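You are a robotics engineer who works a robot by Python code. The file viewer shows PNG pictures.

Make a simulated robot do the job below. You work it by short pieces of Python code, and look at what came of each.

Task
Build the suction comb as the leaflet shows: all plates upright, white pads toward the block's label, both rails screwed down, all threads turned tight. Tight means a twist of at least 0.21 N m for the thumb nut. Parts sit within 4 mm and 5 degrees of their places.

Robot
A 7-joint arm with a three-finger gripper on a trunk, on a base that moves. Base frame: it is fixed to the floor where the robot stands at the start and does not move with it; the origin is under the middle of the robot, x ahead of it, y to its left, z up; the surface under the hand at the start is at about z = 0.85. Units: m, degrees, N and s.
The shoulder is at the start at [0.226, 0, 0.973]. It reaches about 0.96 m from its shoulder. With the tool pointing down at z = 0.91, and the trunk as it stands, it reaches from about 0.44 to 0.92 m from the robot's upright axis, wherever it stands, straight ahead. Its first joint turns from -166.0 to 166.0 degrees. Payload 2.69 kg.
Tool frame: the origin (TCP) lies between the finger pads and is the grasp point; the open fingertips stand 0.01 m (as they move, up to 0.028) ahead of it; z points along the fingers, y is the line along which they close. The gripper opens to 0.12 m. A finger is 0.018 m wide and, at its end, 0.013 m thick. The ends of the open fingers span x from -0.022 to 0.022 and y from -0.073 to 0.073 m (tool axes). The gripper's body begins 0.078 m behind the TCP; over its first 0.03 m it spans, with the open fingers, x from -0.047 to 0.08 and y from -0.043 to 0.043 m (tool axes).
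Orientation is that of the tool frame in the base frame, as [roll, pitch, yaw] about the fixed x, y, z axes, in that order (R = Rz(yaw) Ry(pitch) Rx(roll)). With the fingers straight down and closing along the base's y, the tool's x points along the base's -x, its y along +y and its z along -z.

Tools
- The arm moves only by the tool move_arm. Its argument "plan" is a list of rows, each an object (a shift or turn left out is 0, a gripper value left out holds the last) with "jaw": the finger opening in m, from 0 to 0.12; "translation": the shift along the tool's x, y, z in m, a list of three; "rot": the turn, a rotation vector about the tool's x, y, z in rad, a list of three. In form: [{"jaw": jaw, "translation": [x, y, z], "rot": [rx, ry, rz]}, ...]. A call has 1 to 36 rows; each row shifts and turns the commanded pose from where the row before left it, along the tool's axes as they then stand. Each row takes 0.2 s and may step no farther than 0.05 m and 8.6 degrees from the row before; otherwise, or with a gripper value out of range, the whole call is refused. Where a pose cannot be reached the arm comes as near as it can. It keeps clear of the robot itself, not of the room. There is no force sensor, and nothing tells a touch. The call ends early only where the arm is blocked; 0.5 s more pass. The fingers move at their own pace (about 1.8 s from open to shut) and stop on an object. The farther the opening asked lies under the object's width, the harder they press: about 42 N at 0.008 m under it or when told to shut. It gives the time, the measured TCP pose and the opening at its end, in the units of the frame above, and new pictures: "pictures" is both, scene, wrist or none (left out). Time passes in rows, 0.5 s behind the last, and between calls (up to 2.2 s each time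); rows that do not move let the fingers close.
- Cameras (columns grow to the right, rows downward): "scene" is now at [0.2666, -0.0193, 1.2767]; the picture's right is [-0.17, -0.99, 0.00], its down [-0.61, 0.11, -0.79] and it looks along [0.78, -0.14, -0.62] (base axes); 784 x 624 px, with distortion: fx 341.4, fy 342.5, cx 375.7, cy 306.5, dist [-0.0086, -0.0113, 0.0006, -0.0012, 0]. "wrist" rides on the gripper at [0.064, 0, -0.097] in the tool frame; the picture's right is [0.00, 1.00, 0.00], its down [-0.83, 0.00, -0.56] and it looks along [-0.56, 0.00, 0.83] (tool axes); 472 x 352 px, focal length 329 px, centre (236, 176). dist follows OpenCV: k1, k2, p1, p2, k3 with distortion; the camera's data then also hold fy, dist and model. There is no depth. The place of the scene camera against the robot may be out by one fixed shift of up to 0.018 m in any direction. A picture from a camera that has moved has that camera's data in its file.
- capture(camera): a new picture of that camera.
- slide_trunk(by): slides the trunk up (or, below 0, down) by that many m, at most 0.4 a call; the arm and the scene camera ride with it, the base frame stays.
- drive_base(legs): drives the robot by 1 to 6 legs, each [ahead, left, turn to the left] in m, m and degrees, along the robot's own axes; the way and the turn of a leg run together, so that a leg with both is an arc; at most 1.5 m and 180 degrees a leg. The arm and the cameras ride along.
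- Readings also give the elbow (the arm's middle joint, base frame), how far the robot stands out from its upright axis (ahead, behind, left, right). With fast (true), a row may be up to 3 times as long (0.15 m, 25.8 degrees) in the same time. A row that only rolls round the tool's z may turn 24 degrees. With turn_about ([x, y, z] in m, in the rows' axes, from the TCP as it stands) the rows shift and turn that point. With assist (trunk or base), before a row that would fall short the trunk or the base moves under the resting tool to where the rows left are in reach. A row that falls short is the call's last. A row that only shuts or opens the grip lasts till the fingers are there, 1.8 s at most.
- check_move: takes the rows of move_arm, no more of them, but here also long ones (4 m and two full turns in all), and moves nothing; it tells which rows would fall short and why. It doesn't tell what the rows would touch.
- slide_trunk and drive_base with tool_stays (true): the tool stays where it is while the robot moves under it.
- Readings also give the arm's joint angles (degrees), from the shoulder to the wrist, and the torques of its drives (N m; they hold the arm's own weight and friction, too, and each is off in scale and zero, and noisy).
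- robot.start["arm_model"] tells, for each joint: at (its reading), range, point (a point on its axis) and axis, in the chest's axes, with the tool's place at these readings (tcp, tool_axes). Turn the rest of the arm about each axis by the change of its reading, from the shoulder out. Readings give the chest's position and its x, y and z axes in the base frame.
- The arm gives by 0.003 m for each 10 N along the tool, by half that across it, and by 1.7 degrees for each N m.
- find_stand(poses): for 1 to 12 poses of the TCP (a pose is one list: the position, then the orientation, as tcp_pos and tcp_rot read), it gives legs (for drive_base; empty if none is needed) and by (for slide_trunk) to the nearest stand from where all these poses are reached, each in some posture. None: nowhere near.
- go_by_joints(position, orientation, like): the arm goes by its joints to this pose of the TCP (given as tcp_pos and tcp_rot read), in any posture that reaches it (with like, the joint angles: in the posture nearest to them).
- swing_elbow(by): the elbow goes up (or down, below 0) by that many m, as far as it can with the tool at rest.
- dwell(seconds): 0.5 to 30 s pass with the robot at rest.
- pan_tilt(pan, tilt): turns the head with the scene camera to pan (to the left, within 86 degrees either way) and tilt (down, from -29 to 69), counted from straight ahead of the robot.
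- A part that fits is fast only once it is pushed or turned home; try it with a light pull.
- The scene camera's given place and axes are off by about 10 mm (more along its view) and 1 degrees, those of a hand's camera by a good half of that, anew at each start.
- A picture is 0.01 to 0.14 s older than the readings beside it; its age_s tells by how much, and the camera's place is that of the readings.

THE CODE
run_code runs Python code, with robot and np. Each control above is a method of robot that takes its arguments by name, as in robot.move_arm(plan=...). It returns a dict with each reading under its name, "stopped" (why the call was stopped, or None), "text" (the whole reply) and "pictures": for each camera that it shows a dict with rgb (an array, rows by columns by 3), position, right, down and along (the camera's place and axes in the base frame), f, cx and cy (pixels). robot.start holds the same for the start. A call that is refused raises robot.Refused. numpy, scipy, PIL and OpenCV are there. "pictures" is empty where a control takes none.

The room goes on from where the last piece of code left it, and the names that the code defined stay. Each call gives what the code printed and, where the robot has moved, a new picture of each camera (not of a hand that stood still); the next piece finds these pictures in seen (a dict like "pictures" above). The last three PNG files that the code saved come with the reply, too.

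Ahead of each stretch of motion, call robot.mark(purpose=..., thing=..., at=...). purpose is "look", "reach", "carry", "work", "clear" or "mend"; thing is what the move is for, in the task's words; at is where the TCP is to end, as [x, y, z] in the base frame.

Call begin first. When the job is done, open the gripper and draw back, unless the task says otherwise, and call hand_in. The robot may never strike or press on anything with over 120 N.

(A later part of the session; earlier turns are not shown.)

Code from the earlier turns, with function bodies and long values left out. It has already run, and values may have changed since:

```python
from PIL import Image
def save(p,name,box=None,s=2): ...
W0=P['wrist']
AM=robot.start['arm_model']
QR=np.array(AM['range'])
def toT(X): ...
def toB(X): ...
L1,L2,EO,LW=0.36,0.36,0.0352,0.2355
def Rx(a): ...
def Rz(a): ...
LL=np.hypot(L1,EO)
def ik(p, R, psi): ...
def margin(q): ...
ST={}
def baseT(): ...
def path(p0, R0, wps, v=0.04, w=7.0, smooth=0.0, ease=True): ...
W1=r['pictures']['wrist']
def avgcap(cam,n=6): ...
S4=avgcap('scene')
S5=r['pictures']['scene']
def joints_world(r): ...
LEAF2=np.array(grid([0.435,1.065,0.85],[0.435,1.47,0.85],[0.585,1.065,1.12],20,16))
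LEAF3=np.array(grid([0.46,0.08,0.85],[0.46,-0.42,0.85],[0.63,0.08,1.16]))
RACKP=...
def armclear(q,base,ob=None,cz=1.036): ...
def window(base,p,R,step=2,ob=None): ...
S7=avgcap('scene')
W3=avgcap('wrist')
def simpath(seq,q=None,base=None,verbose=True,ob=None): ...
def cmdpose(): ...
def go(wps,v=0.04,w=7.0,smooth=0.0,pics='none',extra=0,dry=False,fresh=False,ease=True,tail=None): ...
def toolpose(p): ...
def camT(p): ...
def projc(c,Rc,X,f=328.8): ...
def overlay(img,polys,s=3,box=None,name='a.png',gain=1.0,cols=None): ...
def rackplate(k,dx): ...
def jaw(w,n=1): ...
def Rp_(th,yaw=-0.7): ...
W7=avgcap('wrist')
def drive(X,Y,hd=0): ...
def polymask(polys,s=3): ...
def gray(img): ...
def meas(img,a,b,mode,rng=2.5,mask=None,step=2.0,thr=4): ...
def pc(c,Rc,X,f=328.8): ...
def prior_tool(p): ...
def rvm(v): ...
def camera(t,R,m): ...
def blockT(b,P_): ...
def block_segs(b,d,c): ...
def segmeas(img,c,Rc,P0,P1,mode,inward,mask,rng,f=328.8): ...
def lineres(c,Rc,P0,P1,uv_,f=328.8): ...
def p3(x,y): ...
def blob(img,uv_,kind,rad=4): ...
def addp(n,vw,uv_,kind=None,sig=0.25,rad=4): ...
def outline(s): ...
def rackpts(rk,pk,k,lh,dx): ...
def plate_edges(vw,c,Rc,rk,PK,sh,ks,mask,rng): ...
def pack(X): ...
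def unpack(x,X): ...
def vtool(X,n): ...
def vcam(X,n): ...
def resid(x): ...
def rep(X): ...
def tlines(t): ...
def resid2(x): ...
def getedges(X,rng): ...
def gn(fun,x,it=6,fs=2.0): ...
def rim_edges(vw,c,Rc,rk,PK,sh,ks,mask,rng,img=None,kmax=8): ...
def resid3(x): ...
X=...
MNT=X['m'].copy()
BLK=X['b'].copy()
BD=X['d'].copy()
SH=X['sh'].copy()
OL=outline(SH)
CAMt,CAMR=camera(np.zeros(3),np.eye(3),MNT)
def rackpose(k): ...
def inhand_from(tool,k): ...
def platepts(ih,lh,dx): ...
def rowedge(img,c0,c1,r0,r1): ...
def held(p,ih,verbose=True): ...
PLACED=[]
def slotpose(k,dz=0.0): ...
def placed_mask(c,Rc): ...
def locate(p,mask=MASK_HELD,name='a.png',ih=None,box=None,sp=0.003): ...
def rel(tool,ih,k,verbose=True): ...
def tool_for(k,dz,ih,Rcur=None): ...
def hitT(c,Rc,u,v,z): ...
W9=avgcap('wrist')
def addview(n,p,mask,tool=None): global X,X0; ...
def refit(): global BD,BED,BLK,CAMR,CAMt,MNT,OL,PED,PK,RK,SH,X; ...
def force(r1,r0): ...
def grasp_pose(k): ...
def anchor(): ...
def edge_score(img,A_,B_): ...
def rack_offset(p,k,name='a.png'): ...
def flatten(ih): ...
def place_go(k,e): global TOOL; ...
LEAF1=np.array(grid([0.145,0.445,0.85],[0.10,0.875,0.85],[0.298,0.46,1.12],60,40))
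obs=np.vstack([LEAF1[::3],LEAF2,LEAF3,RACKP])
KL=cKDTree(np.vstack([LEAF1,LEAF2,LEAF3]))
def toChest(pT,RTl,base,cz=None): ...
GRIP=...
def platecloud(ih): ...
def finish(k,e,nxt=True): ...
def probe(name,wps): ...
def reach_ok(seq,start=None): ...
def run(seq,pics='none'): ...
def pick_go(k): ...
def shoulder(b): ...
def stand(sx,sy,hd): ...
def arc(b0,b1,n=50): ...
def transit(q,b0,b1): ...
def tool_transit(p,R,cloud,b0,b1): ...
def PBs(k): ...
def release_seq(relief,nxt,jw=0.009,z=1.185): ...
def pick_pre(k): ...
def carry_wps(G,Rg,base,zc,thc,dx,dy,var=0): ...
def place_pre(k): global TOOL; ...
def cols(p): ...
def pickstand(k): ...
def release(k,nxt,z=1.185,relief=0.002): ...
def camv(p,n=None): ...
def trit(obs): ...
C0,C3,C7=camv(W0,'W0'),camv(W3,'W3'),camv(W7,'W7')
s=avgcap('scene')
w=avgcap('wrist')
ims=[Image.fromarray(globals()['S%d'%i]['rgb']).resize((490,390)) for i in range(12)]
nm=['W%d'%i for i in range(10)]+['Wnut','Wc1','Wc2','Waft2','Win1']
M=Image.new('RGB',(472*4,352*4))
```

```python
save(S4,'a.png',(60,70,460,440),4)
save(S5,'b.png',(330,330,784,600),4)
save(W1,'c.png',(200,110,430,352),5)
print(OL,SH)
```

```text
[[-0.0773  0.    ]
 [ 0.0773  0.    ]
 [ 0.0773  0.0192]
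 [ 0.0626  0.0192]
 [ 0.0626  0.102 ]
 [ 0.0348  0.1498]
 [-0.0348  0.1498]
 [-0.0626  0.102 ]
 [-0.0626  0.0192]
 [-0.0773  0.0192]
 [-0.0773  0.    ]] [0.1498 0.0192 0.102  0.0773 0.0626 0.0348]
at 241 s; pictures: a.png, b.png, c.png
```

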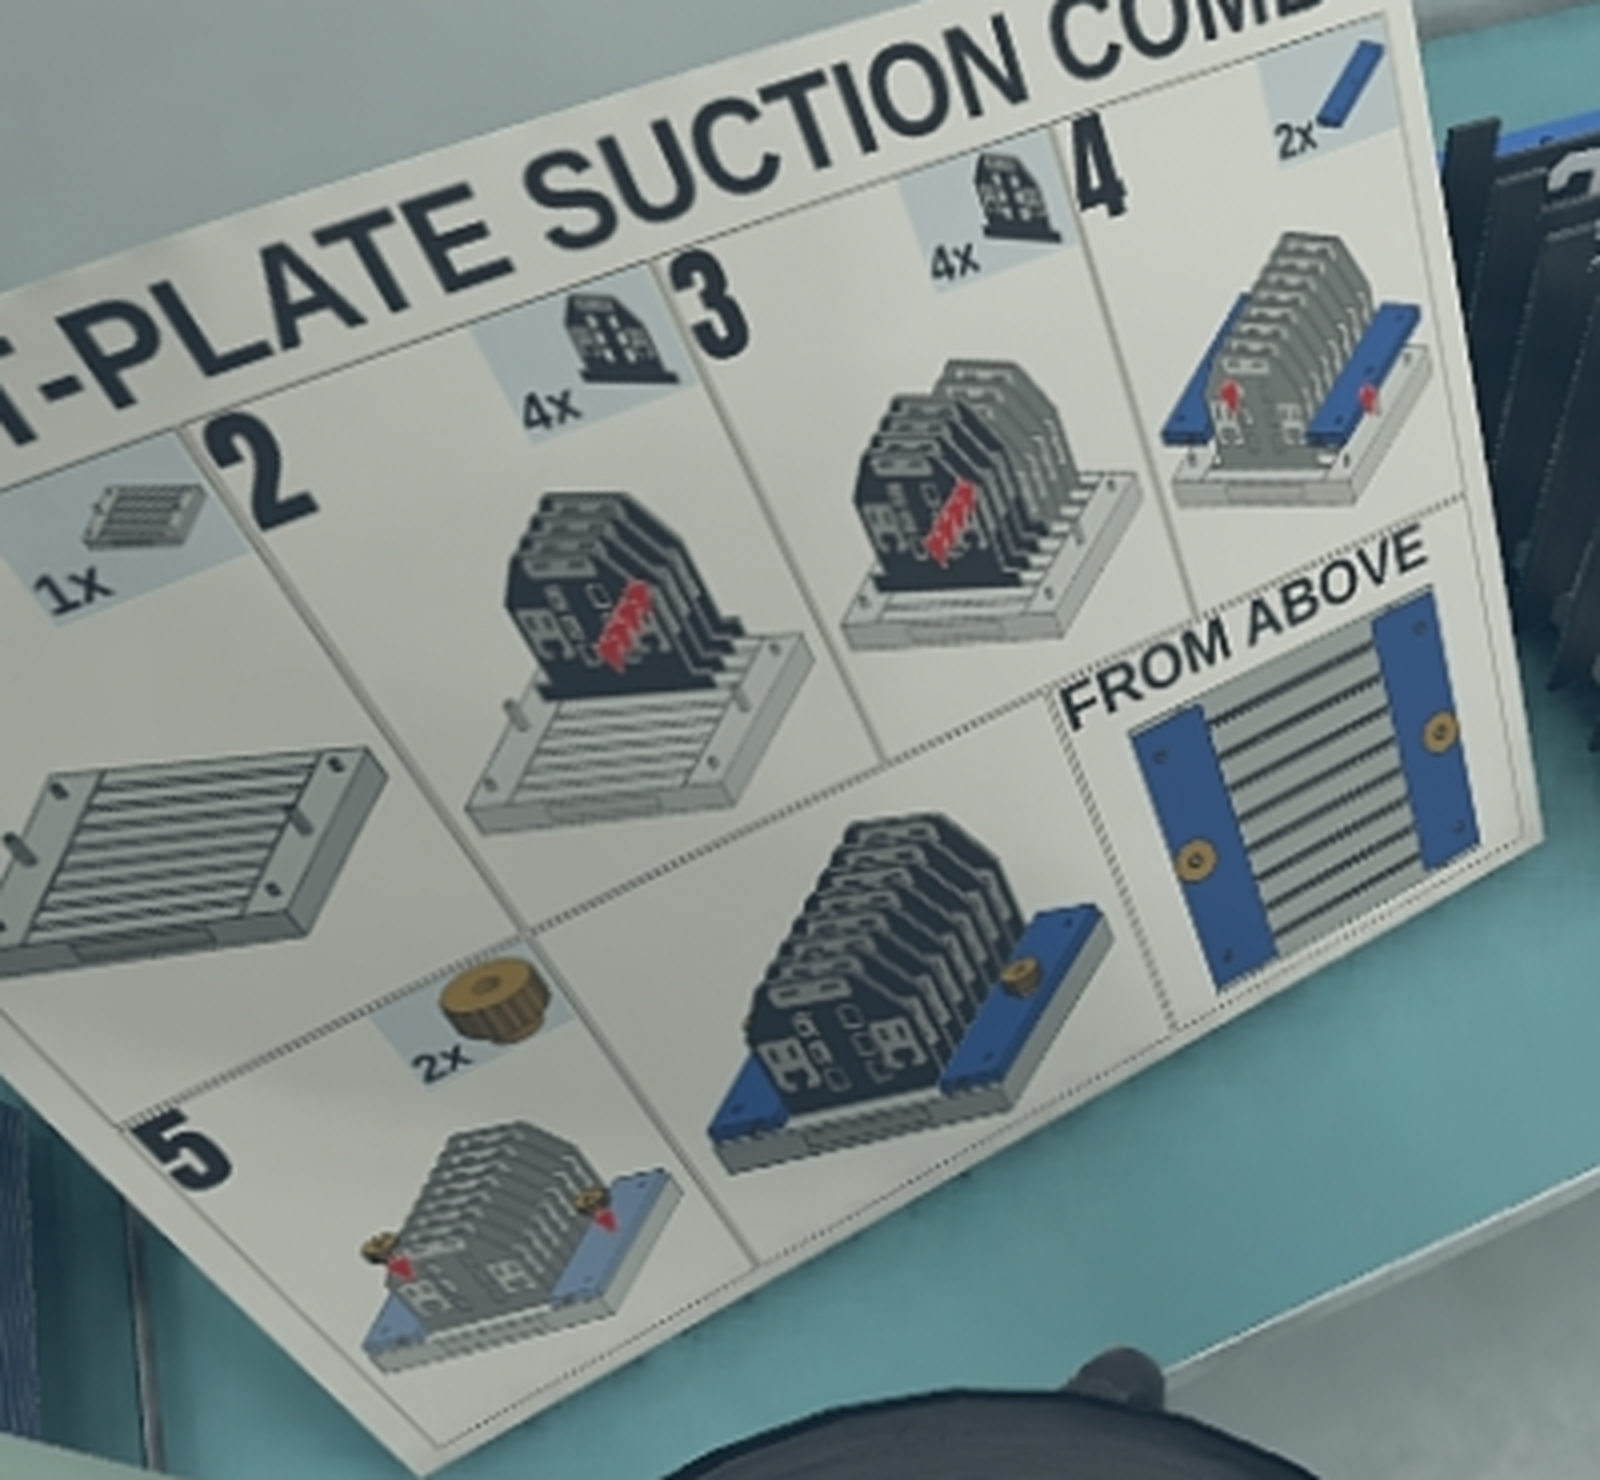

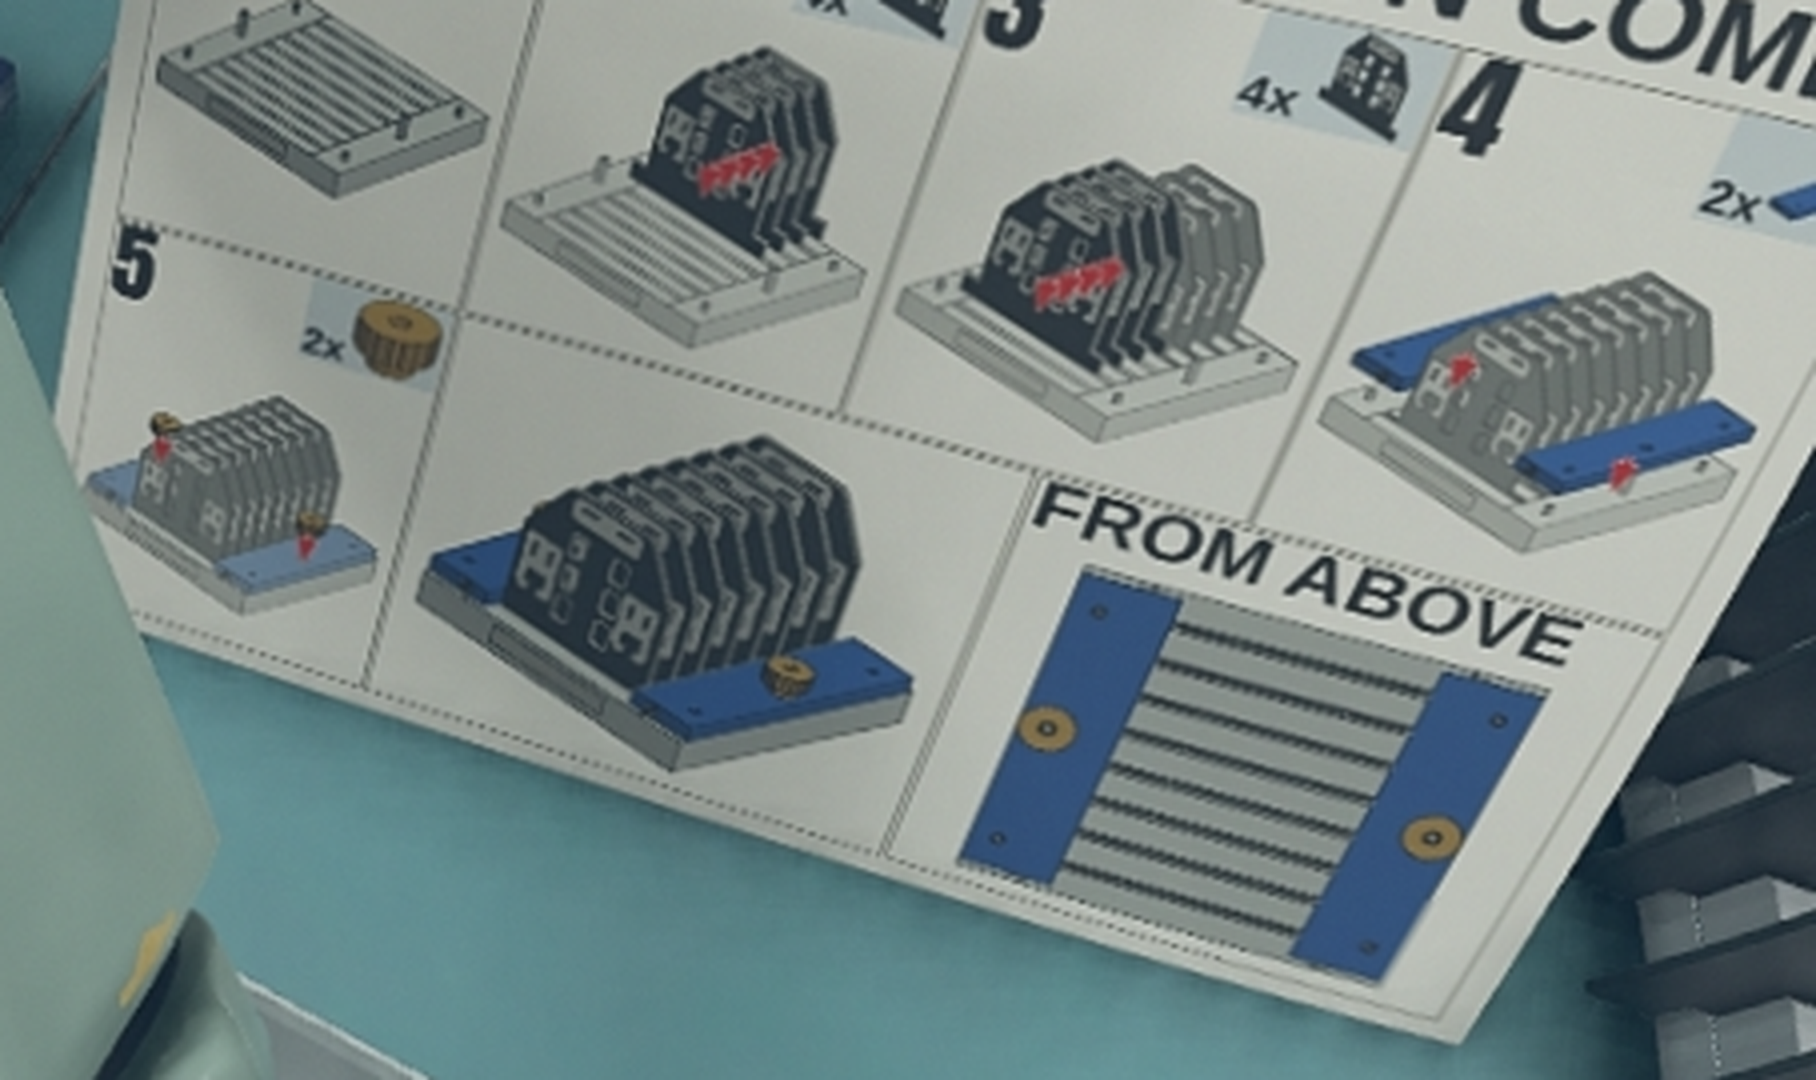

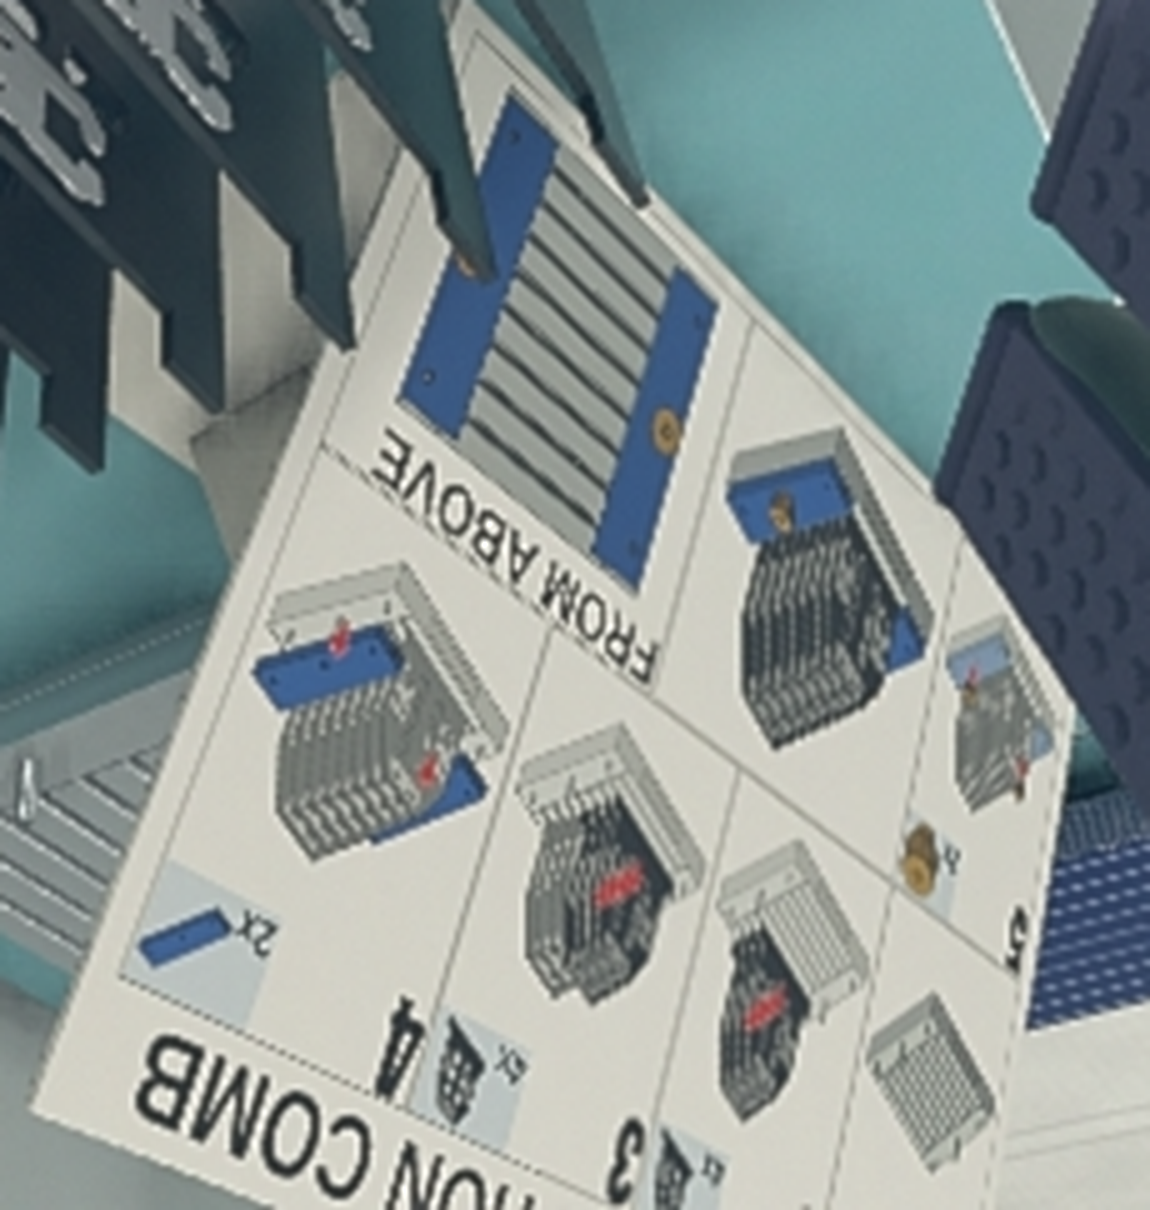

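```python
print(LW,LL,QR.tolist(),LEAF1.shape,LEAF2.shape,LEAF3.shape,RACKP.shape)
obs=np.vstack([LEAF1,LEAF2,LEAF3])
def Rv(ang,tilt=0):
    # vertical tool, closing axis y at bench azimuth ang; tilt: body leans toward +y side
    a=np.radians(ang);y=np.array([np.cos(a),np.sin(a),0]);z=np.array([0,0,-1.]);R=np.stack([np.cross(y,z),y,z],1)
    return R@Rx(np.radians(tilt))
print(Rv(0,2).round(3))
TG={'r1':([0.212,0.071,0.883],Rv(9.3)),'r2':([0.506,0.213,0.883],Rv(0)),'L':([0.4726,0.8277,0.914],Rv(89.6)),'R':([0.4714,0.6487,0.914],Rv(-90.4)),
    'Lh':([0.4726,0.8277,1.05],Rv(89.6)),'Rh':([0.4714,0.6487,1.05],Rv(-90.4)),'nA':([0.549,0.504,0.89],Rv(0)),'nB':([0.566,0.398,0.89],Rv(0))}
def wins(base,p,R):
    o=[]
    for ps,q in window(base,np.array(p),R,4):
        c,E=armclear(q,base)
        if c.min()>0.035 and not(q[0]<-70 and q[1]>112): o.append((ps,q,c.min()))
    return o
for st in [(-0.08,0.45,0),(-0.08,0.55,0),(-0.08,0.55,25),(-0.09,0.65,15),(-0.09,0.35,20),(-0.11,0.835,25)]:
    b=stand(*st);print(st,np.round(b,3))
    for k,(p,R) in TG.items():
        o=wins(b,p,R)
        print('  ',k,[(a[0],a[1].round(0).tolist(),round(a[2],3)) for a in (o[:1]+o[-1:])])
```

```text
0.2355 0.3617167952970943 [[-164.0, 164.0], [-66.0, 124.0], [-147.0, 147.0], [2.0, 147.0], [-164.0, 164.0], [-115.0, 115.0], [-172.0, 172.0]] (2400, 3) (320, 3) (200, 3) (32, 3)
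[[ 0.     0.999 -0.035]
 [ 1.     0.     0.   ]
 [ 0.    -0.035 -0.999]]
(-0.08, 0.45, 0) [-0.304  0.45   0.   ]
   r1 [(np.int64(56), [-0.0, 123.0, 103.0, 107.0, 60.0, 70.0, 163.0], np.float64(0.053)), (np.int64(60), [-1.0, 120.0, 100.0, 107.0, 63.0, 73.0, 162.0], np.float64(0.035))]
   r2 [(np.int64(36), [-1.0, 124.0, 136.0, 68.0, 38.0, 70.0, -132.0], np.float64(0.041)), (np.int64(36), [-1.0, 124.0, 136.0, 68.0, 38.0, 70.0, -132.0], np.float64(0.041))]
   L []
   R []
   Lh [(np.int64(32), [-44.0, 123.0, 144.0, 29.0, 30.0, 98.0, -153.0], np.float64(0.06)), (np.int64(76), [-50.0, 113.0, 98.0, 29.0, 71.0, 106.0, -160.0], np.float64(0.038))]
   Rh [(np.int64(64), [-57.0, 123.0, 98.0, 68.0, 56.0, 96.0, -10.0], np.float64(0.083)), (np.int64(88), [-56.0, 110.0, 78.0, 68.0, 75.0, 108.0, -16.0], np.float64(0.04))]
   nA []
   nB []
(-0.08, 0.55, 0) [-0.304  0.55   0.   ]
   r1 [(np.int64(52), [19.0, 122.0, 113.0, 88.0, 55.0, 71.0, 167.0], np.float64(0.056)), (np.int64(56), [17.0, 119.0, 110.0, 88.0, 59.0, 74.0, 165.0], np.float64(0.042))]
   r2 []
   L []
   R []
   Lh [(np.int64(60), [-56.0, 123.0, 106.0, 57.0, 54.0, 96.0, -177.0], np.float64(0.078)), (np.int64(88), [-57.0, 110.0, 81.0, 57.0, 77.0, 108.0, 177.0], np.float64(0.036))]
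   Rh [(np.int64(68), [-52.0, 122.0, 92.0, 75.0, 58.0, 97.0, -24.0], np.float64(0.078)), (np.int64(84), [-51.0, 112.0, 79.0, 75.0, 70.0, 105.0, -28.0], np.float64(0.042))]
   nA []
   nB []
(-0.08, 0.55, 25) [-0.283  0.455 25.   ]
   r1 [(np.int64(52), [44.0, 122.0, 113.0, 88.0, 55.0, 71.0, 167.0], np.float64(0.056)), (np.int64(56), [42.0, 119.0, 110.0, 88.0, 59.0, 74.0, 165.0], np.float64(0.042))]
   r2 []
   L []
   R []
   Lh [(np.int64(60), [-31.0, 123.0, 106.0, 57.0, 54.0, 96.0, -177.0], np.float64(0.078)), (np.int64(88), [-32.0, 110.0, 81.0, 57.0, 77.0, 108.0, 177.0], np.float64(0.036))]
   Rh [(np.int64(68), [-27.0, 122.0, 92.0, 75.0, 58.0, 97.0, -24.0], np.float64(0.078)), (np.int64(84), [-26.0, 112.0, 79.0, 75.0, 70.0, 105.0, -28.0], np.float64(0.042))]
   nA []
   nB []
(-0.09, 0.65, 15) [-0.307  0.592 15.   ]
   r1 [(np.int64(28), [61.0, 123.0, 146.0, 60.0, 30.0, 71.0, -176.0], np.float64(0.128)), (np.int64(68), [48.0, 107.0, 106.0, 60.0, 67.0, 86.0, 170.0], np.float64(0.036))]
   r2 []
   L []
   R []
   Lh [(np.int64(64), [-39.0, 123.0, 99.0, 67.0, 56.0, 96.0, 168.0], np.float64(0.079)), (np.int64(84), [-39.0, 112.0, 82.0, 67.0, 72.0, 106.0, 163.0], np.float64(0.041))]
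   Rh [(np.int64(68), [-27.0, 122.0, 92.0, 75.0, 59.0, 97.0, -34.0], np.float64(0.065)), (np.int64(76), [-26.0, 117.0, 85.0, 75.0, 65.0, 101.0, -37.0], np.float64(0.041))]
   nA []
   nB []
(-0.09, 0.35, 20) [-0.301  0.273 20.   ]
   r1 [(np.int64(60), [1.0, 122.0, 95.0, 120.0, 64.0, 71.0, 165.0], np.float64(0.059)), (np.int64(64), [1.0, 118.0, 93.0, 120.0, 66.0, 74.0, 164.0], np.float64(0.04))]
   r2 [(np.int64(44), [3.0, 122.0, 125.0, 74.0, 47.0, 71.0, -129.0], np.float64(0.052)), (np.int64(48), [2.0, 120.0, 121.0, 74.0, 50.0, 73.0, -131.0], np.float64(0.041))]
   L []
   R []
   Lh []
   Rh [(np.int64(56), [-33.0, 123.0, 112.0, 50.0, 51.0, 96.0, 8.0], np.float64(0.079)), (np.int64(92), [-34.0, 109.0, 79.0, 50.0, 82.0, 110.0, 2.0], np.float64(0.036))]
   nA []
   nB []
(-0.11, 0.835, 25) [-0.313  0.74  25.   ]
   r1 []
   r2 []
   L [(np.int64(52), [-12.0, 123.0, 113.0, 81.0, 53.0, 76.0, 148.0], np.float64(0.036)), (np.int64(112), [-11.0, 85.0, 66.0, 81.0, 100.0, 113.0, 139.0], np.float64(0.041))]
   R []
   Lh [(np.int64(64), [-12.0, 124.0, 98.0, 69.0, 56.0, 96.0, 149.0], np.float64(0.087)), (np.int64(100), [-9.0, 104.0, 69.0, 69.0, 84.0, 115.0, 142.0], np.float64(0.037))]
   Rh [(np.int64(60), [11.0, 124.0, 105.0, 60.0, 54.0, 96.0, -43.0], np.float64(0.046)), (np.int64(64), [11.0, 122.0, 101.0, 60.0, 57.0, 97.0, -44.0], np.float64(0.035))]
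   nA []
   nB []
at 241 s; pictures: none, as the robot has not moved
```

```python
print(ST['r']['text'])
def best(base,p,R,psis=np.arange(20,170,4)):
    H=Rz(np.radians(base[2]));sh=np.array([base[0],base[1],1.036])+H@[0.2245,0,0];b=(-1,None,None)
    for ps in psis:
        for q,E in ik(H.T@(np.array(p)-sh),H.T@R,np.radians(ps)):
            if margin(q*[1,1,1,1,1,1,0])<0: continue
            c=armclear(q,base)[0].min()
            if c>b[0]: b=(c,ps,q)
    return b
TG['nL']=([0.4726,0.838,0.925],Rv(0));TG['nR']=([0.4714,0.638,0.925],Rv(0))
for k in ['r2','nA','nB','R','L']:
    print(k)
    for sx in (-0.08,-0.04):
        o=[]
        for sy in np.arange(-0.1,1.15,0.1):
            c,ps,q=best(stand(sx,sy,0),*TG[k]);o.append('%.1f:%d/%s/%s'%(sy,c*1000,ps,None if q is None else int(q[6])) if ps else '')
        print('  ',sx,' '.join(x for x in o if x))
```

```text
time: 241.1
tcp_pos: [1.1952, 0.0996, 0.9933]
tcp_rot: [179.9, -52.6, -143.4]
width: 0.0033
joint angles: [-37.1, 85.6, 71.3, 96.9, 49.5, 77.7, 53.8]
joint torques: [0.28, 14.04, -5.41, 1.02, 0.59, 0.1, 0.11]
elbow: [1.2871, 0.5449, 1.018]
joints allow a turn about the tool's z of: [130.0, -260.0]
trunk travel left (down, up): [-0.615, -0.002]
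robot x, y, heading: [0.7293, 0.6296, -28.0]
stands out: [0.8, 0.306, 0.306, 0.306]
chest position: [0.8413, 0.5714, 1.0371]
chest axes: [[0.8816, -0.472, 0.0008], [0.472, 0.8816, -0.0004], [-0.0005, 0.0008, 1.0]]
head pan, tilt: [19.9, 45.0]
r2
   -0.08 -0.1:91/52/96 0.0:91/44/85 0.1:91/44/73 0.2:91/48/60 0.3:55/48/-128 0.4:46/40/-131 0.5:41/28/-130 0.6:-3/32/-132
   -0.04 -0.1:91/48/94 0.0:91/48/80 0.1:91/52/66 0.2:74/52/-125 0.3:37/52/-135 0.4:27/48/-140 0.5:26/40/-141 0.6:1/32/-139
nA
   -0.08 0.2:-2/160/-71 0.3:9/28/94 0.4:18/36/79 0.5:21/40/68 0.6:26/36/61 0.7:22/28/58 0.8:-28/32/-125
   -0.04 0.1:59/168/121 0.2:15/28/103 0.3:19/40/86 0.4:20/48/70 0.5:29/48/60 0.6:18/48/-128 0.7:26/40/-131 0.8:18/28/-130 0.9:-47/152/-130
nB
   -0.08 0.1:117/168/111 0.2:53/32/-86 0.3:34/28/84 0.4:21/32/72 0.5:22/28/66 0.6:0/32/-120 0.7:-46/32/-121
   -0.04 0.1:89/32/-77 0.2:49/36/-91 0.3:22/44/73 0.4:30/44/63 0.5:20/44/-125 0.6:21/36/-127 0.7:-7/32/-129
R
   -0.08 0.2:-36/32/-146 0.3:14/32/-162 0.4:15/48/176 0.5:19/52/162 0.6:20/56/148 0.7:26/56/138 0.8:33/52/-47 0.9:31/48/-51 1.0:30/32/132 1.1:-45/20/141
   -0.04 0.2:0/32/-150 0.3:16/44/-169 0.4:18/52/173 0.5:21/56/157 0.6:29/56/145 0.7:38/56/134 0.8:37/56/-54 0.9:38/52/-58 1.0:45/44/-58 1.1:26/112/-63
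L
   -0.08 0.4:-16/32/28 0.5:15/40/11 0.6:21/48/-5 0.7:25/52/-20 0.8:45/112/-41 0.9:74/112/-51 1.0:92/112/-58 1.1:100/104/-61
   -0.04 0.4:13/28/27 0.5:18/48/5 0.6:24/52/-9 0.7:28/56/-24 0.8:53/104/132 0.9:88/104/-57 1.0:111/112/-64 1.1:120/100/-69
at 241 s; pictures: none, as the robot has not moved
```

```python
print('start base in T',toT([0,0,0]).round(3))
for k in ['nA','nB','R','nR']:
    print(k)
    for sx in (-0.02,0.02,0.06):
        o=[]
        for sy in np.arange(0.1,1.25,0.1):
            c,ps,q=best(stand(sx,sy,0),*TG[k],psis=np.arange(20,130,3));o.append('%.1f:%d/%s'%(sy,c*1000,ps) if ps else '')
        print('  ',sx,' '.join(x for x in o if x))
for sx in (-0.16,-0.09):
  for sy in (0.1,0.2,0.3,0.4):
    b=stand(sx,sy,15);o=wins(b,*TG['r1']);print(sx,sy,[(int(a[0]),a[1].round(0).tolist(),round(float(a[2]),3)) for a in (o[:1]+o[len(o)//2:len(o)//2+1]+o[-1:])])
```

```text
start base in T [-0.248 -0.221  0.   ]
nA
   -0.02 0.1:33/32 0.2:19/32 0.3:21/44 0.4:24/50 0.5:30/50 0.6:21/50 0.7:23/44 0.8:16/35 0.9:-22/32
   0.02 0.1:41/29 0.2:18/44 0.3:24/50 0.4:30/53 0.5:29/53 0.6:19/53 0.7:5/50 0.8:-1/44 0.9:-5/29
   0.06 0.1:35/38 0.2:19/50 0.3:27/53 0.4:34/56 0.5:27/56 0.6:2/56 0.7:-10/53 0.8:-22/50 0.9:-21/38 1.0:-36/113
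nB
   -0.02 0.1:94/29 0.2:42/41 0.3:25/47 0.4:32/47 0.5:22/47 0.6:25/41 0.7:17/29 0.8:-48/128
   0.02 0.1:73/41 0.2:35/47 0.3:34/50 0.4:24/53 0.5:24/50 0.6:11/47 0.7:1/41 0.8:-13/29
   0.06 0.1:62/47 0.2:27/53 0.3:30/56 0.4:25/56 0.5:2/56 0.6:-10/53 0.7:-16/47 0.8:-14/32 0.9:-48/80
R
   -0.02 0.2:11/29 0.3:17/47 0.4:20/53 0.5:24/56 0.6:27/59 0.7:32/59 0.8:35/56 0.9:35/53 1.0:47/47 1.1:50/107
   0.02 0.1:-38/32 0.2:15/41 0.3:16/53 0.4:21/56 0.5:24/59 0.6:35/59 0.7:40/59 0.8:16/59 0.9:25/56 1.0:56/86 1.1:81/101 1.2:-1/113
   0.06 0.1:-2/32 0.2:17/47 0.3:17/56 0.4:20/59 0.5:29/59 0.6:34/62 0.7:19/62 0.8:1/59 0.9:14/59 1.0:62/83 1.1:98/83 1.2:73/125
nR
   -0.02 0.2:19/32 0.3:22/50 0.4:23/56 0.5:26/59 0.6:34/59 0.7:33/59 0.8:27/59 0.9:28/56 1.0:42/47 1.1:33/110
   0.02 0.1:-17/32 0.2:21/44 0.3:24/53 0.4:23/59 0.5:32/59 0.6:41/59 0.7:42/59 0.8:16/59 0.9:22/56 1.0:49/89 1.1:69/101
   0.06 0.1:12/29 0.2:22/50 0.3:25/56 0.4:28/59 0.5:30/62 0.6:40/62 0.7:20/62 0.8:-6/62 0.9:10/59 1.0:56/86 1.1:92/101 1.2:51/119
-0.16 0.1 [(60, [-47.0, 122.0, 92.0, 127.0, 64.0, 70.0, -159.0], 0.243), (84, [-46.0, 101.0, 81.0, 127.0, 76.0, 90.0, -167.0], 0.152), (108, [-41.0, 80.0, 71.0, 127.0, 86.0, 111.0, -170.0], 0.086)]
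-0.16 0.2 [(60, [-30.0, 122.0, 93.0, 124.0, 64.0, 70.0, -173.0], 0.173), (80, [-29.0, 104.0, 84.0, 124.0, 75.0, 87.0, -179.0], 0.096), (100, [-26.0, 87.0, 75.0, 124.0, 84.0, 104.0, 178.0], 0.038)]
-0.16 0.3 [(60, [-12.0, 121.0, 97.0, 115.0, 64.0, 72.0, 179.0], 0.121), (72, [-13.0, 111.0, 90.0, 115.0, 71.0, 81.0, 175.0], 0.075), (84, [-12.0, 101.0, 84.0, 115.0, 78.0, 91.0, 172.0], 0.036)]
-0.16 0.4 [(56, [6.0, 122.0, 105.0, 103.0, 60.0, 71.0, 176.0], 0.106), (68, [4.0, 113.0, 96.0, 103.0, 69.0, 79.0, 172.0], 0.063), (76, [4.0, 107.0, 91.0, 103.0, 74.0, 85.0, 170.0], 0.037)]
-0.09 0.1 [(60, [-55.0, 123.0, 85.0, 140.0, 64.0, 69.0, -165.0], 0.215), (84, [-51.0, 101.0, 78.0, 140.0, 74.0, 90.0, -174.0], 0.114), (108, [-45.0, 79.0, 69.0, 140.0, 81.0, 112.0, -179.0], 0.042)]
-0.09 0.2 [(60, [-34.0, 123.0, 87.0, 135.0, 64.0, 69.0, 179.0], 0.129), (72, [-33.0, 112.0, 83.0, 135.0, 70.0, 79.0, 174.0], 0.076), (80, [-32.0, 104.0, 80.0, 135.0, 73.0, 86.0, 172.0], 0.044)]
-0.09 0.3 [(60, [-14.0, 122.0, 92.0, 126.0, 64.0, 70.0, 168.0], 0.075), (64, [-14.0, 119.0, 90.0, 126.0, 66.0, 73.0, 167.0], 0.055), (68, [-14.0, 115.0, 88.0, 126.0, 69.0, 77.0, 165.0], 0.038)]
-0.09 0.4 [(60, [5.0, 121.0, 98.0, 113.0, 64.0, 72.0, 164.0], 0.048), (60, [5.0, 121.0, 98.0, 113.0, 64.0, 72.0, 164.0], 0.048), (60, [5.0, 121.0, 98.0, 113.0, 64.0, 72.0, 164.0], 0.048)]
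at 241 s; pictures: none, as the robot has not moved
```

```python
print([j['range'] for j in (AM['joints'] if isinstance(AM,dict) and 'joints' in AM else [])] or AM)
p0,R0=cmdpose();print(p0,R0.round(3))
def relseq(pe,Re,relief=0.0035):
    p0,R0=cmdpose();p1=p0+[0,0,relief];jw=0.009
    seq=[(p1,R0,None),(p1,R0,jw)]
    seq+=path(p1,R0,[(p1-0.04*R0[:,2]+[0,0,0.01],R0,jw),(p1+[0.0,0.035,0.075],Rp_(-42),jw),(pe,Re,0.03)],0.035,8,0.7)
    for i in range(2,5): seq[i]=(seq[i][0],seq[i][1],jw)
    return seq
for z in (1.11,1.13,1.15):
    seq=relseq(np.array([0.44,0.87,z]),Rv(90));q,mc,me=simpath(seq,verbose=(z==1.13));print(z,len(seq),q.round(0),mc,me,armclear(q,baseT())[1].round(3),transit(q,baseT(),stand(-0.10,0.53,25)).round(3))
```

```text
{'at': [-39.43, 110.82, 52.48, 113.5, 53.28, 112.32, 91.32], 'range': [[-164.0, 164.0], [-66.0, 124.0], [-147.0, 147.0], [2.0, 147.0], [-164.0, 164.0], [-115.0, 115.0], [-172.0, 172.0]], 'point': [[0.1, 0.0, 0.1], [0.1, 0.0, 0.0], [0.178, 0.0641, 0.0384], [0.3718, 0.1873, 0.148], [0.4023, 0.0894, 0.2114], [0.4073, -0.137, 0.3044], [0.4073, -0.137, 0.2344]], 'axis': [[0.0, 0.0, -1.0], [0.6352, -0.7724, 0.0], [0.7219, 0.5937, 0.3555], [0.6046, -0.2913, -0.7414], [0.0208, -0.9247, 0.3802], [0.9997, 0.0225, 0.0], [0.0, -0.0004, -1.0]], 'slides': [False, False, False, False, False, False, False], 'tcp': [0.4073, -0.1371, 0.069], 'tool_axes': [[-1.0, 0.0005, 0.0], [0.0005, 1.0, -0.0004], [0.0, -0.0004, -1.0]]}
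[0.3892 0.7917 0.988 ] [[-0.002 -1.    -0.006]
 [-0.609  0.006 -0.793]
 [ 0.793  0.002 -0.609]]
1.11 18 [-17. 113.  72.  69.  73. 114. 145.] 0.09000280046058837 1.0337393578173354e-05 [0.155 1.029 1.188] [0.063 0.037 0.055 0.176]
0 [0.389 0.792 0.991] [-37.  85.  71.  97.  50.  78.  54.] err 0.0000 E [0.087 1.138 1.018] [0.161 0.207 0.093 0.09 ]
1 [0.389 0.792 0.991] [-37.  85.  71.  97.  50.  78.  54.] err 0.0000 E [0.087 1.138 1.018] [0.161 0.207 0.093 0.09 ]
2 [0.389 0.803 1.004] [-37.  86.  70.  96.  48.  79.  54.] err 0.0000 E [0.085 1.14  1.025] [0.164 0.21  0.1   0.092]
3 [0.389 0.821 1.031] [-37.  90.  68.  93.  47.  83.  54.] err 0.0000 E [0.084 1.14  1.047] [0.169 0.214 0.111 0.099]
4 [0.39  0.826 1.058] [-36.  95.  67.  90.  47.  87.  53.] err 0.0000 E [0.092 1.132 1.084] [0.171 0.209 0.113 0.108]
5 [0.393 0.83  1.071] [-33.  98.  67.  86.  48.  92.  58.] err 0.0000 E [0.103 1.119 1.103] [0.168 0.197 0.115 0.122]
6 [0.397 0.833 1.076] [-30. 100.  67.  82.  49.  97.  65.] err 0.0000 E [0.116 1.107 1.111] [0.161 0.182 0.114 0.135]
7 [0.401 0.837 1.081] [-28. 101.  66.  78.  50. 101.  72.] err 0.0000 E [0.128 1.095 1.119] [0.153 0.168 0.112 0.147]
8 [0.405 0.84  1.086] [-25. 103.  66.  75.  52. 105.  80.] err 0.0000 E [0.137 1.082 1.128] [0.146 0.154 0.108 0.158]
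9 [0.409 0.844 1.091] [-23. 104.  67.  72.  54. 109.  87.] err 0.0000 E [0.146 1.07  1.136] [0.139 0.141 0.104 0.169]
10 [0.413 0.847 1.096] [-21. 105.  67.  69.  57. 112.  95.] err 0.0000 E [0.153 1.058 1.145] [0.133 0.129 0.1   0.178]
11 [0.417 0.851 1.102] [-19. 107.  67.  67.  60. 114. 103.] err 0.0000 E [0.158 1.048 1.153] [0.127 0.119 0.097 0.185]
12 [0.421 0.854 1.107] [-18. 110.  70.  66.  60. 115. 112.] err 0.0000 E [0.158 1.039 1.168] [0.127 0.116 0.098 0.192]
13 [0.426 0.858 1.112] [-17. 112.  72.  65.  61. 115. 120.] err 0.0000 E [0.156 1.031 1.182] [0.128 0.114 0.1   0.197]
14 [0.43  0.861 1.117] [-16. 114.  74.  65.  63. 115. 128.] err 0.0000 E [0.154 1.025 1.193] [0.128 0.114 0.103 0.201]
15 [0.434 0.865 1.122] [-16. 115.  74.  65.  66. 115. 136.] err 0.0000 E [0.154 1.021 1.199] [0.128 0.113 0.105 0.204]
16 [0.438 0.868 1.127] [-16. 116.  74.  66.  69. 114. 143.] err 0.0000 E [0.152 1.019 1.204] [0.13  0.114 0.107 0.205]
17 [0.44 0.87 1.13] [-16. 117.  74.  66.  70. 114. 147.] err 0.0000 E [0.151 1.019 1.206] [0.131 0.115 0.108 0.205]
1.13 18 [-16. 117.  74.  66.  70. 114. 147.] 0.09000280046058837 1.0508539499309493e-05 [0.151 1.019 1.206] [0.078 0.051 0.073 0.191]
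1.15 18 [-15. 120.  77.  62.  67. 114. 149.] 0.09000280046058837 1.0867382894846864e-05 [0.146 1.007 1.224] [0.094 0.066 0.091 0.206]
at 241 s; pictures: none, as the robot has not moved
```

```python
seqR=relseq(np.array([0.44,0.87,1.14]),Rv(90));qR,_,_=simpath(seqR,verbose=False);bN=baseT()
def moved(p,R,b0,b1):
    D=Rz(np.radians(b1[2]-b0[2]));return D@(np.array(p)-[b0[0],b0[1],0])+[b1[0],b1[1],0],D@R
for sx in (-0.10,-0.14,-0.18,-0.22):
  for sy in (0.45,0.52,0.58,0.64):
    b=stand(sx,sy,25);p,R=moved(*seqR[-1][:2],bN,b)
    s1=path(p,R,[([0.36,0.3,1.10],Rv(45)),([0.212,0.071,0.98],Rv(9.3))],0.04,7,1.5);q,mc,me=simpath(s1,qR,b,False)
    s2=path(*s1[-1][:2],[([0.212,0.071,0.883],Rv(9.3))]);q2,mc2,me2=simpath(s2,q,b,False)
    print(sx,sy,'tr',transit(qR,bN,b).min().round(3),q.round(0),round(mc,3),round(me,4),'|',q2.round(0),round(mc2,3),round(me2,4))
```

```text
-0.1 0.45 tr 0.059 [ 23. 108.  79.  99.  70.  97. 161.] 0.0 0.0 | [ 22. 102.  87. 104.  78.  90. 159.] -0.022 0.0
-0.1 0.52 tr 0.058 [ 35. 108.  83.  86.  72.  98. 162.] 0.002 0.0 | [ 34. 101.  89.  92.  79.  91. 160.] -0.019 0.0
-0.1 0.58 tr 0.057 [ 46. 107.  86.  72.  75.  99. 166.] 0.008 0.0 | [ 44. 100.  91.  78.  80.  92. 163.] -0.009 0.0
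-0.1 0.64 tr 0.056 [ 58. 107.  89.  54.  77. 101. 172.] 0.017 0.0 | [ 55.  99.  92.  62.  81.  93. 169.] 0.015 0.0
-0.14 0.45 tr 0.069 [ 23. 107.  80.  93.  72.  99. 167.] 0.027 0.0 | [ 22. 100.  87.  98.  79.  91. 165.] -0.003 0.0
-0.14 0.52 tr 0.07 [ 35. 107.  83.  80.  74. 100. 169.] 0.032 0.0 | [ 34. 100.  89.  86.  80.  92. 166.] 0.004 0.0
-0.14 0.58 tr 0.072 [ 46. 105.  84.  65.  78. 102. 172.] 0.04 0.0 | [ 44.  98.  89.  72.  83.  94. 169.] 0.016 0.0
-0.14 0.64 tr 0.076 [ 49.  94.  78.  64.  96.  93. 172.] 0.014 0.0833 | [ 54.  91.  78.  56.  96. 100. 172.] 0.026 0.0638
-0.18 0.45 tr 0.078 [ 25. 103.  77.  86.  78. 104. 172.] 0.05 0.0 | [ 23.  95.  83.  92.  84.  96. 170.] 0.016 0.0
-0.18 0.52 tr 0.082 [ 39.  93.  66.  74.  94. 114. 172.] 0.042 0.0133 | [ 35.  92.  80.  79.  90. 100. 172.] 0.02 0.0128
-0.18 0.58 tr 0.086 [ 39. 101.  81.  70.  88.  92. 172.] 0.051 0.0832 | [ 42.  96.  86.  66.  86.  96. 172.] 0.037 0.0821
-0.18 0.64 tr 0.092 [ 50. 106.  89.  57.  82.  92. 172.] 0.02 0.131 | [ 49. 101.  96.  60.  82.  84. 172.] 0.063 0.0589
-0.22 0.45 tr 0.087 [ 18.  95.  74.  93.  95.  93. 172.] 0.045 0.0756 | [ 22.  94.  83.  87.  86.  97. 172.] 0.028 0.096
-0.22 0.52 tr 0.091 [ 29.  95.  74.  82.  98.  94. 172.] 0.049 0.0767 | [ 26.  91.  83.  84.  98.  86. 172.] 0.033 0.0753
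-0.22 0.58 tr 0.097 [ 32.  95.  94.  76.  95.  69. 172.] 0.041 0.198 | [ 34.  91.  94.  73.  97.  74. 172.] 0.035 0.1821
-0.22 0.64 tr 0.102 [ 33.  91.  88.  74.  91.  68. 172.] 0.029 0.1887 | [ 46.  96.  90.  60.  90.  84. 172.] 0.033 0.172
at 241 s; pictures: none, as the robot has not moved
```

```python
for sx in (-0.08,-0.10,-0.12):
  for sy in (0.46,0.50,0.54,0.58,0.62):
    b=stand(sx,sy,25);o=[]
    for ps,q in window(b,np.array(TG['r1'][0]),TG['r1'][1],4):
        if q[5]>0 and q[1]>108: o.append('%d:q2 %d q7 %d c%d'%(ps,q[1],q[6]%360,armclear(q,b)[0].min()*1000))
    print(sx,sy,' | '.join(o))
print(LEAF1[np.argsort(-LEAF1[:,2])[:40:8]])
```

```text
-0.08 0.46 56:q2 122 q7 163 c51 | 60:q2 119 q7 161 c33 | 64:q2 116 q7 160 c16 | 68:q2 113 q7 158 c1 | 72:q2 110 q7 157 c-10
-0.08 0.5 56:q2 121 q7 163 c45 | 60:q2 118 q7 162 c29 | 64:q2 115 q7 160 c14 | 68:q2 112 q7 159 c0 | 72:q2 109 q7 158 c-9
-0.08 0.54 52:q2 122 q7 166 c57 | 56:q2 119 q7 164 c42 | 60:q2 117 q7 163 c27 | 64:q2 114 q7 162 c14 | 68:q2 111 q7 160 c2 | 72:q2 108 q7 159 c-7
-0.08 0.58 48:q2 122 q7 169 c68 | 52:q2 120 q7 168 c54 | 56:q2 117 q7 166 c41 | 60:q2 115 q7 165 c29 | 64:q2 112 q7 164 c18 | 68:q2 110 q7 163 c8
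-0.08 0.62 40:q2 123 q7 175 c92 | 44:q2 121 q7 173 c80 | 48:q2 119 q7 172 c68 | 52:q2 117 q7 170 c57 | 56:q2 115 q7 169 c46 | 60:q2 113 q7 167 c36 | 64:q2 111 q7 166 c26 | 68:q2 108 q7 165 c17
-0.1 0.46 56:q2 122 q7 166 c59 | 60:q2 119 q7 164 c42 | 64:q2 116 q7 163 c27 | 68:q2 112 q7 162 c13 | 72:q2 109 q7 160 c0
-0.1 0.5 52:q2 123 q7 168 c71 | 56:q2 120 q7 166 c54 | 60:q2 117 q7 165 c39 | 64:q2 115 q7 163 c25 | 68:q2 112 q7 162 c12 | 72:q2 109 q7 161 c1
-0.1 0.54 52:q2 121 q7 169 c66 | 56:q2 119 q7 167 c52 | 60:q2 116 q7 166 c39 | 64:q2 113 q7 165 c27 | 68:q2 111 q7 163 c15 | 72:q2 108 q7 162 c5
-0.1 0.58 44:q2 123 q7 174 c92 | 48:q2 121 q7 172 c79 | 52:q2 119 q7 170 c66 | 56:q2 117 q7 169 c54 | 60:q2 114 q7 168 c42 | 64:q2 112 q7 167 c31 | 68:q2 109 q7 166 c21
-0.1 0.62 36:q2 123 q7 179 c114 | 40:q2 122 q7 178 c102 | 44:q2 120 q7 176 c91 | 48:q2 118 q7 174 c80 | 52:q2 116 q7 173 c69 | 56:q2 114 q7 172 c59 | 60:q2 112 q7 170 c49 | 64:q2 110 q7 169 c40 | 68:q2 108 q7 168 c31
-0.12 0.46 56:q2 121 q7 169 c70 | 60:q2 118 q7 167 c54 | 64:q2 115 q7 166 c40 | 68:q2 112 q7 165 c26 | 72:q2 109 q7 164 c14
-0.12 0.5 52:q2 122 q7 171 c81 | 56:q2 120 q7 169 c66 | 60:q2 117 q7 168 c52 | 64:q2 114 q7 166 c38 | 68:q2 111 q7 165 c26 | 72:q2 108 q7 164 c15
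-0.12 0.54 48:q2 123 q7 173 c92 | 52:q2 120 q7 172 c78 | 56:q2 118 q7 170 c65 | 60:q2 115 q7 169 c52 | 64:q2 113 q7 168 c40 | 68:q2 110 q7 166 c29 | 72:q2 108 q7 166 c19
-0.12 0.58 44:q2 122 q7 177 c103 | 48:q2 120 q7 175 c90 | 52:q2 118 q7 173 c78 | 56:q2 116 q7 172 c67 | 60:q2 114 q7 171 c56 | 64:q2 111 q7 170 c45 | 68:q2 109 q7 169 c35
-0.12 0.62 32:q2 123 q7 184 c135 | 36:q2 122 q7 182 c124 | 40:q2 120 q7 180 c113 | 44:q2 119 q7 179 c103 | 48:q2 117 q7 177 c92 | 52:q2 115 q7 176 c82 | 56:q2 113 q7 175 c73 | 60:q2 111 q7 174 c63 | 64:q2 109 q7 173 c55
[[0.2538 0.8827 1.12  ]
 [0.2782 0.6495 1.12  ]
 [0.253  0.89   1.12  ]
 [0.2698 0.7297 1.12  ]
 [0.2629 0.7953 1.12  ]]
at 241 s; pictures: none, as the robot has not moved
```

```python
def gclear(seq,cloud=None):
    cloud=GRIP if cloud is None else cloud
    return min(KL.query(cloud@s[1].T+s[0])[0].min() for s in seq)
seq=relseq(np.array([0.45,0.86,1.14]),Rv(89.6))
seq=[(s[0],s[1],(0.061 if i>=7 else (0.009 if i>=1 else None))) for i,s in enumerate(seq)]
B1=stand(-0.10,0.52,25)
q,mc,me=simpath(seq,verbose=False);print(q.round(0),mc,me,gclear(seq),transit(q,baseT(),B1),tool_transit(*seq[-1][:2],GRIP,baseT(),B1))
assert gclear(seq)>0.025
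robot.mark(purpose="clear", thing="plate", at=[float(x) for x in toB(seq[-1][0])])
run(seq);PLACED.append(1);Wp1=avgcap('wrist');save(Wp1,'a.png',None,3)
print(PLACED,transit(ST['q'],baseT(),B1))
```

```text
[-13. 119.  77.  61.  69. 114. 149.] 0.09000280046058837 1.0760475169469373e-05 0.08732629166933023 [0.0813 0.0531 0.0786 0.2034] 0.1312438720046302
t 245.1 stop None | p [0.4514 0.8604 1.1398] z [ 0.     0.002 -1.   ] y [0.01  1.    0.002] w 0.0607 
 q [-12.4, 117.8, 75.4, 61.3, 70.7, 114.9, 148.9] tq [0.56, 20.1, -7.97, -2.39, -0.03, 0.25, 0.02] elb [0.16  0.999 1.214] base [-0.3138  0.7401 25.1301] chest z 1.0389
 err mm [ 1.4  0.4 -0.2] deg [ 0.1  -0.   -0.17] rows 18 []
[8, 7, 6, 5, 4, 3, 2, 1] [0.0763 0.0481 0.0739 0.2032]
at 245 s; pictures: scene, wrist, a.png
```

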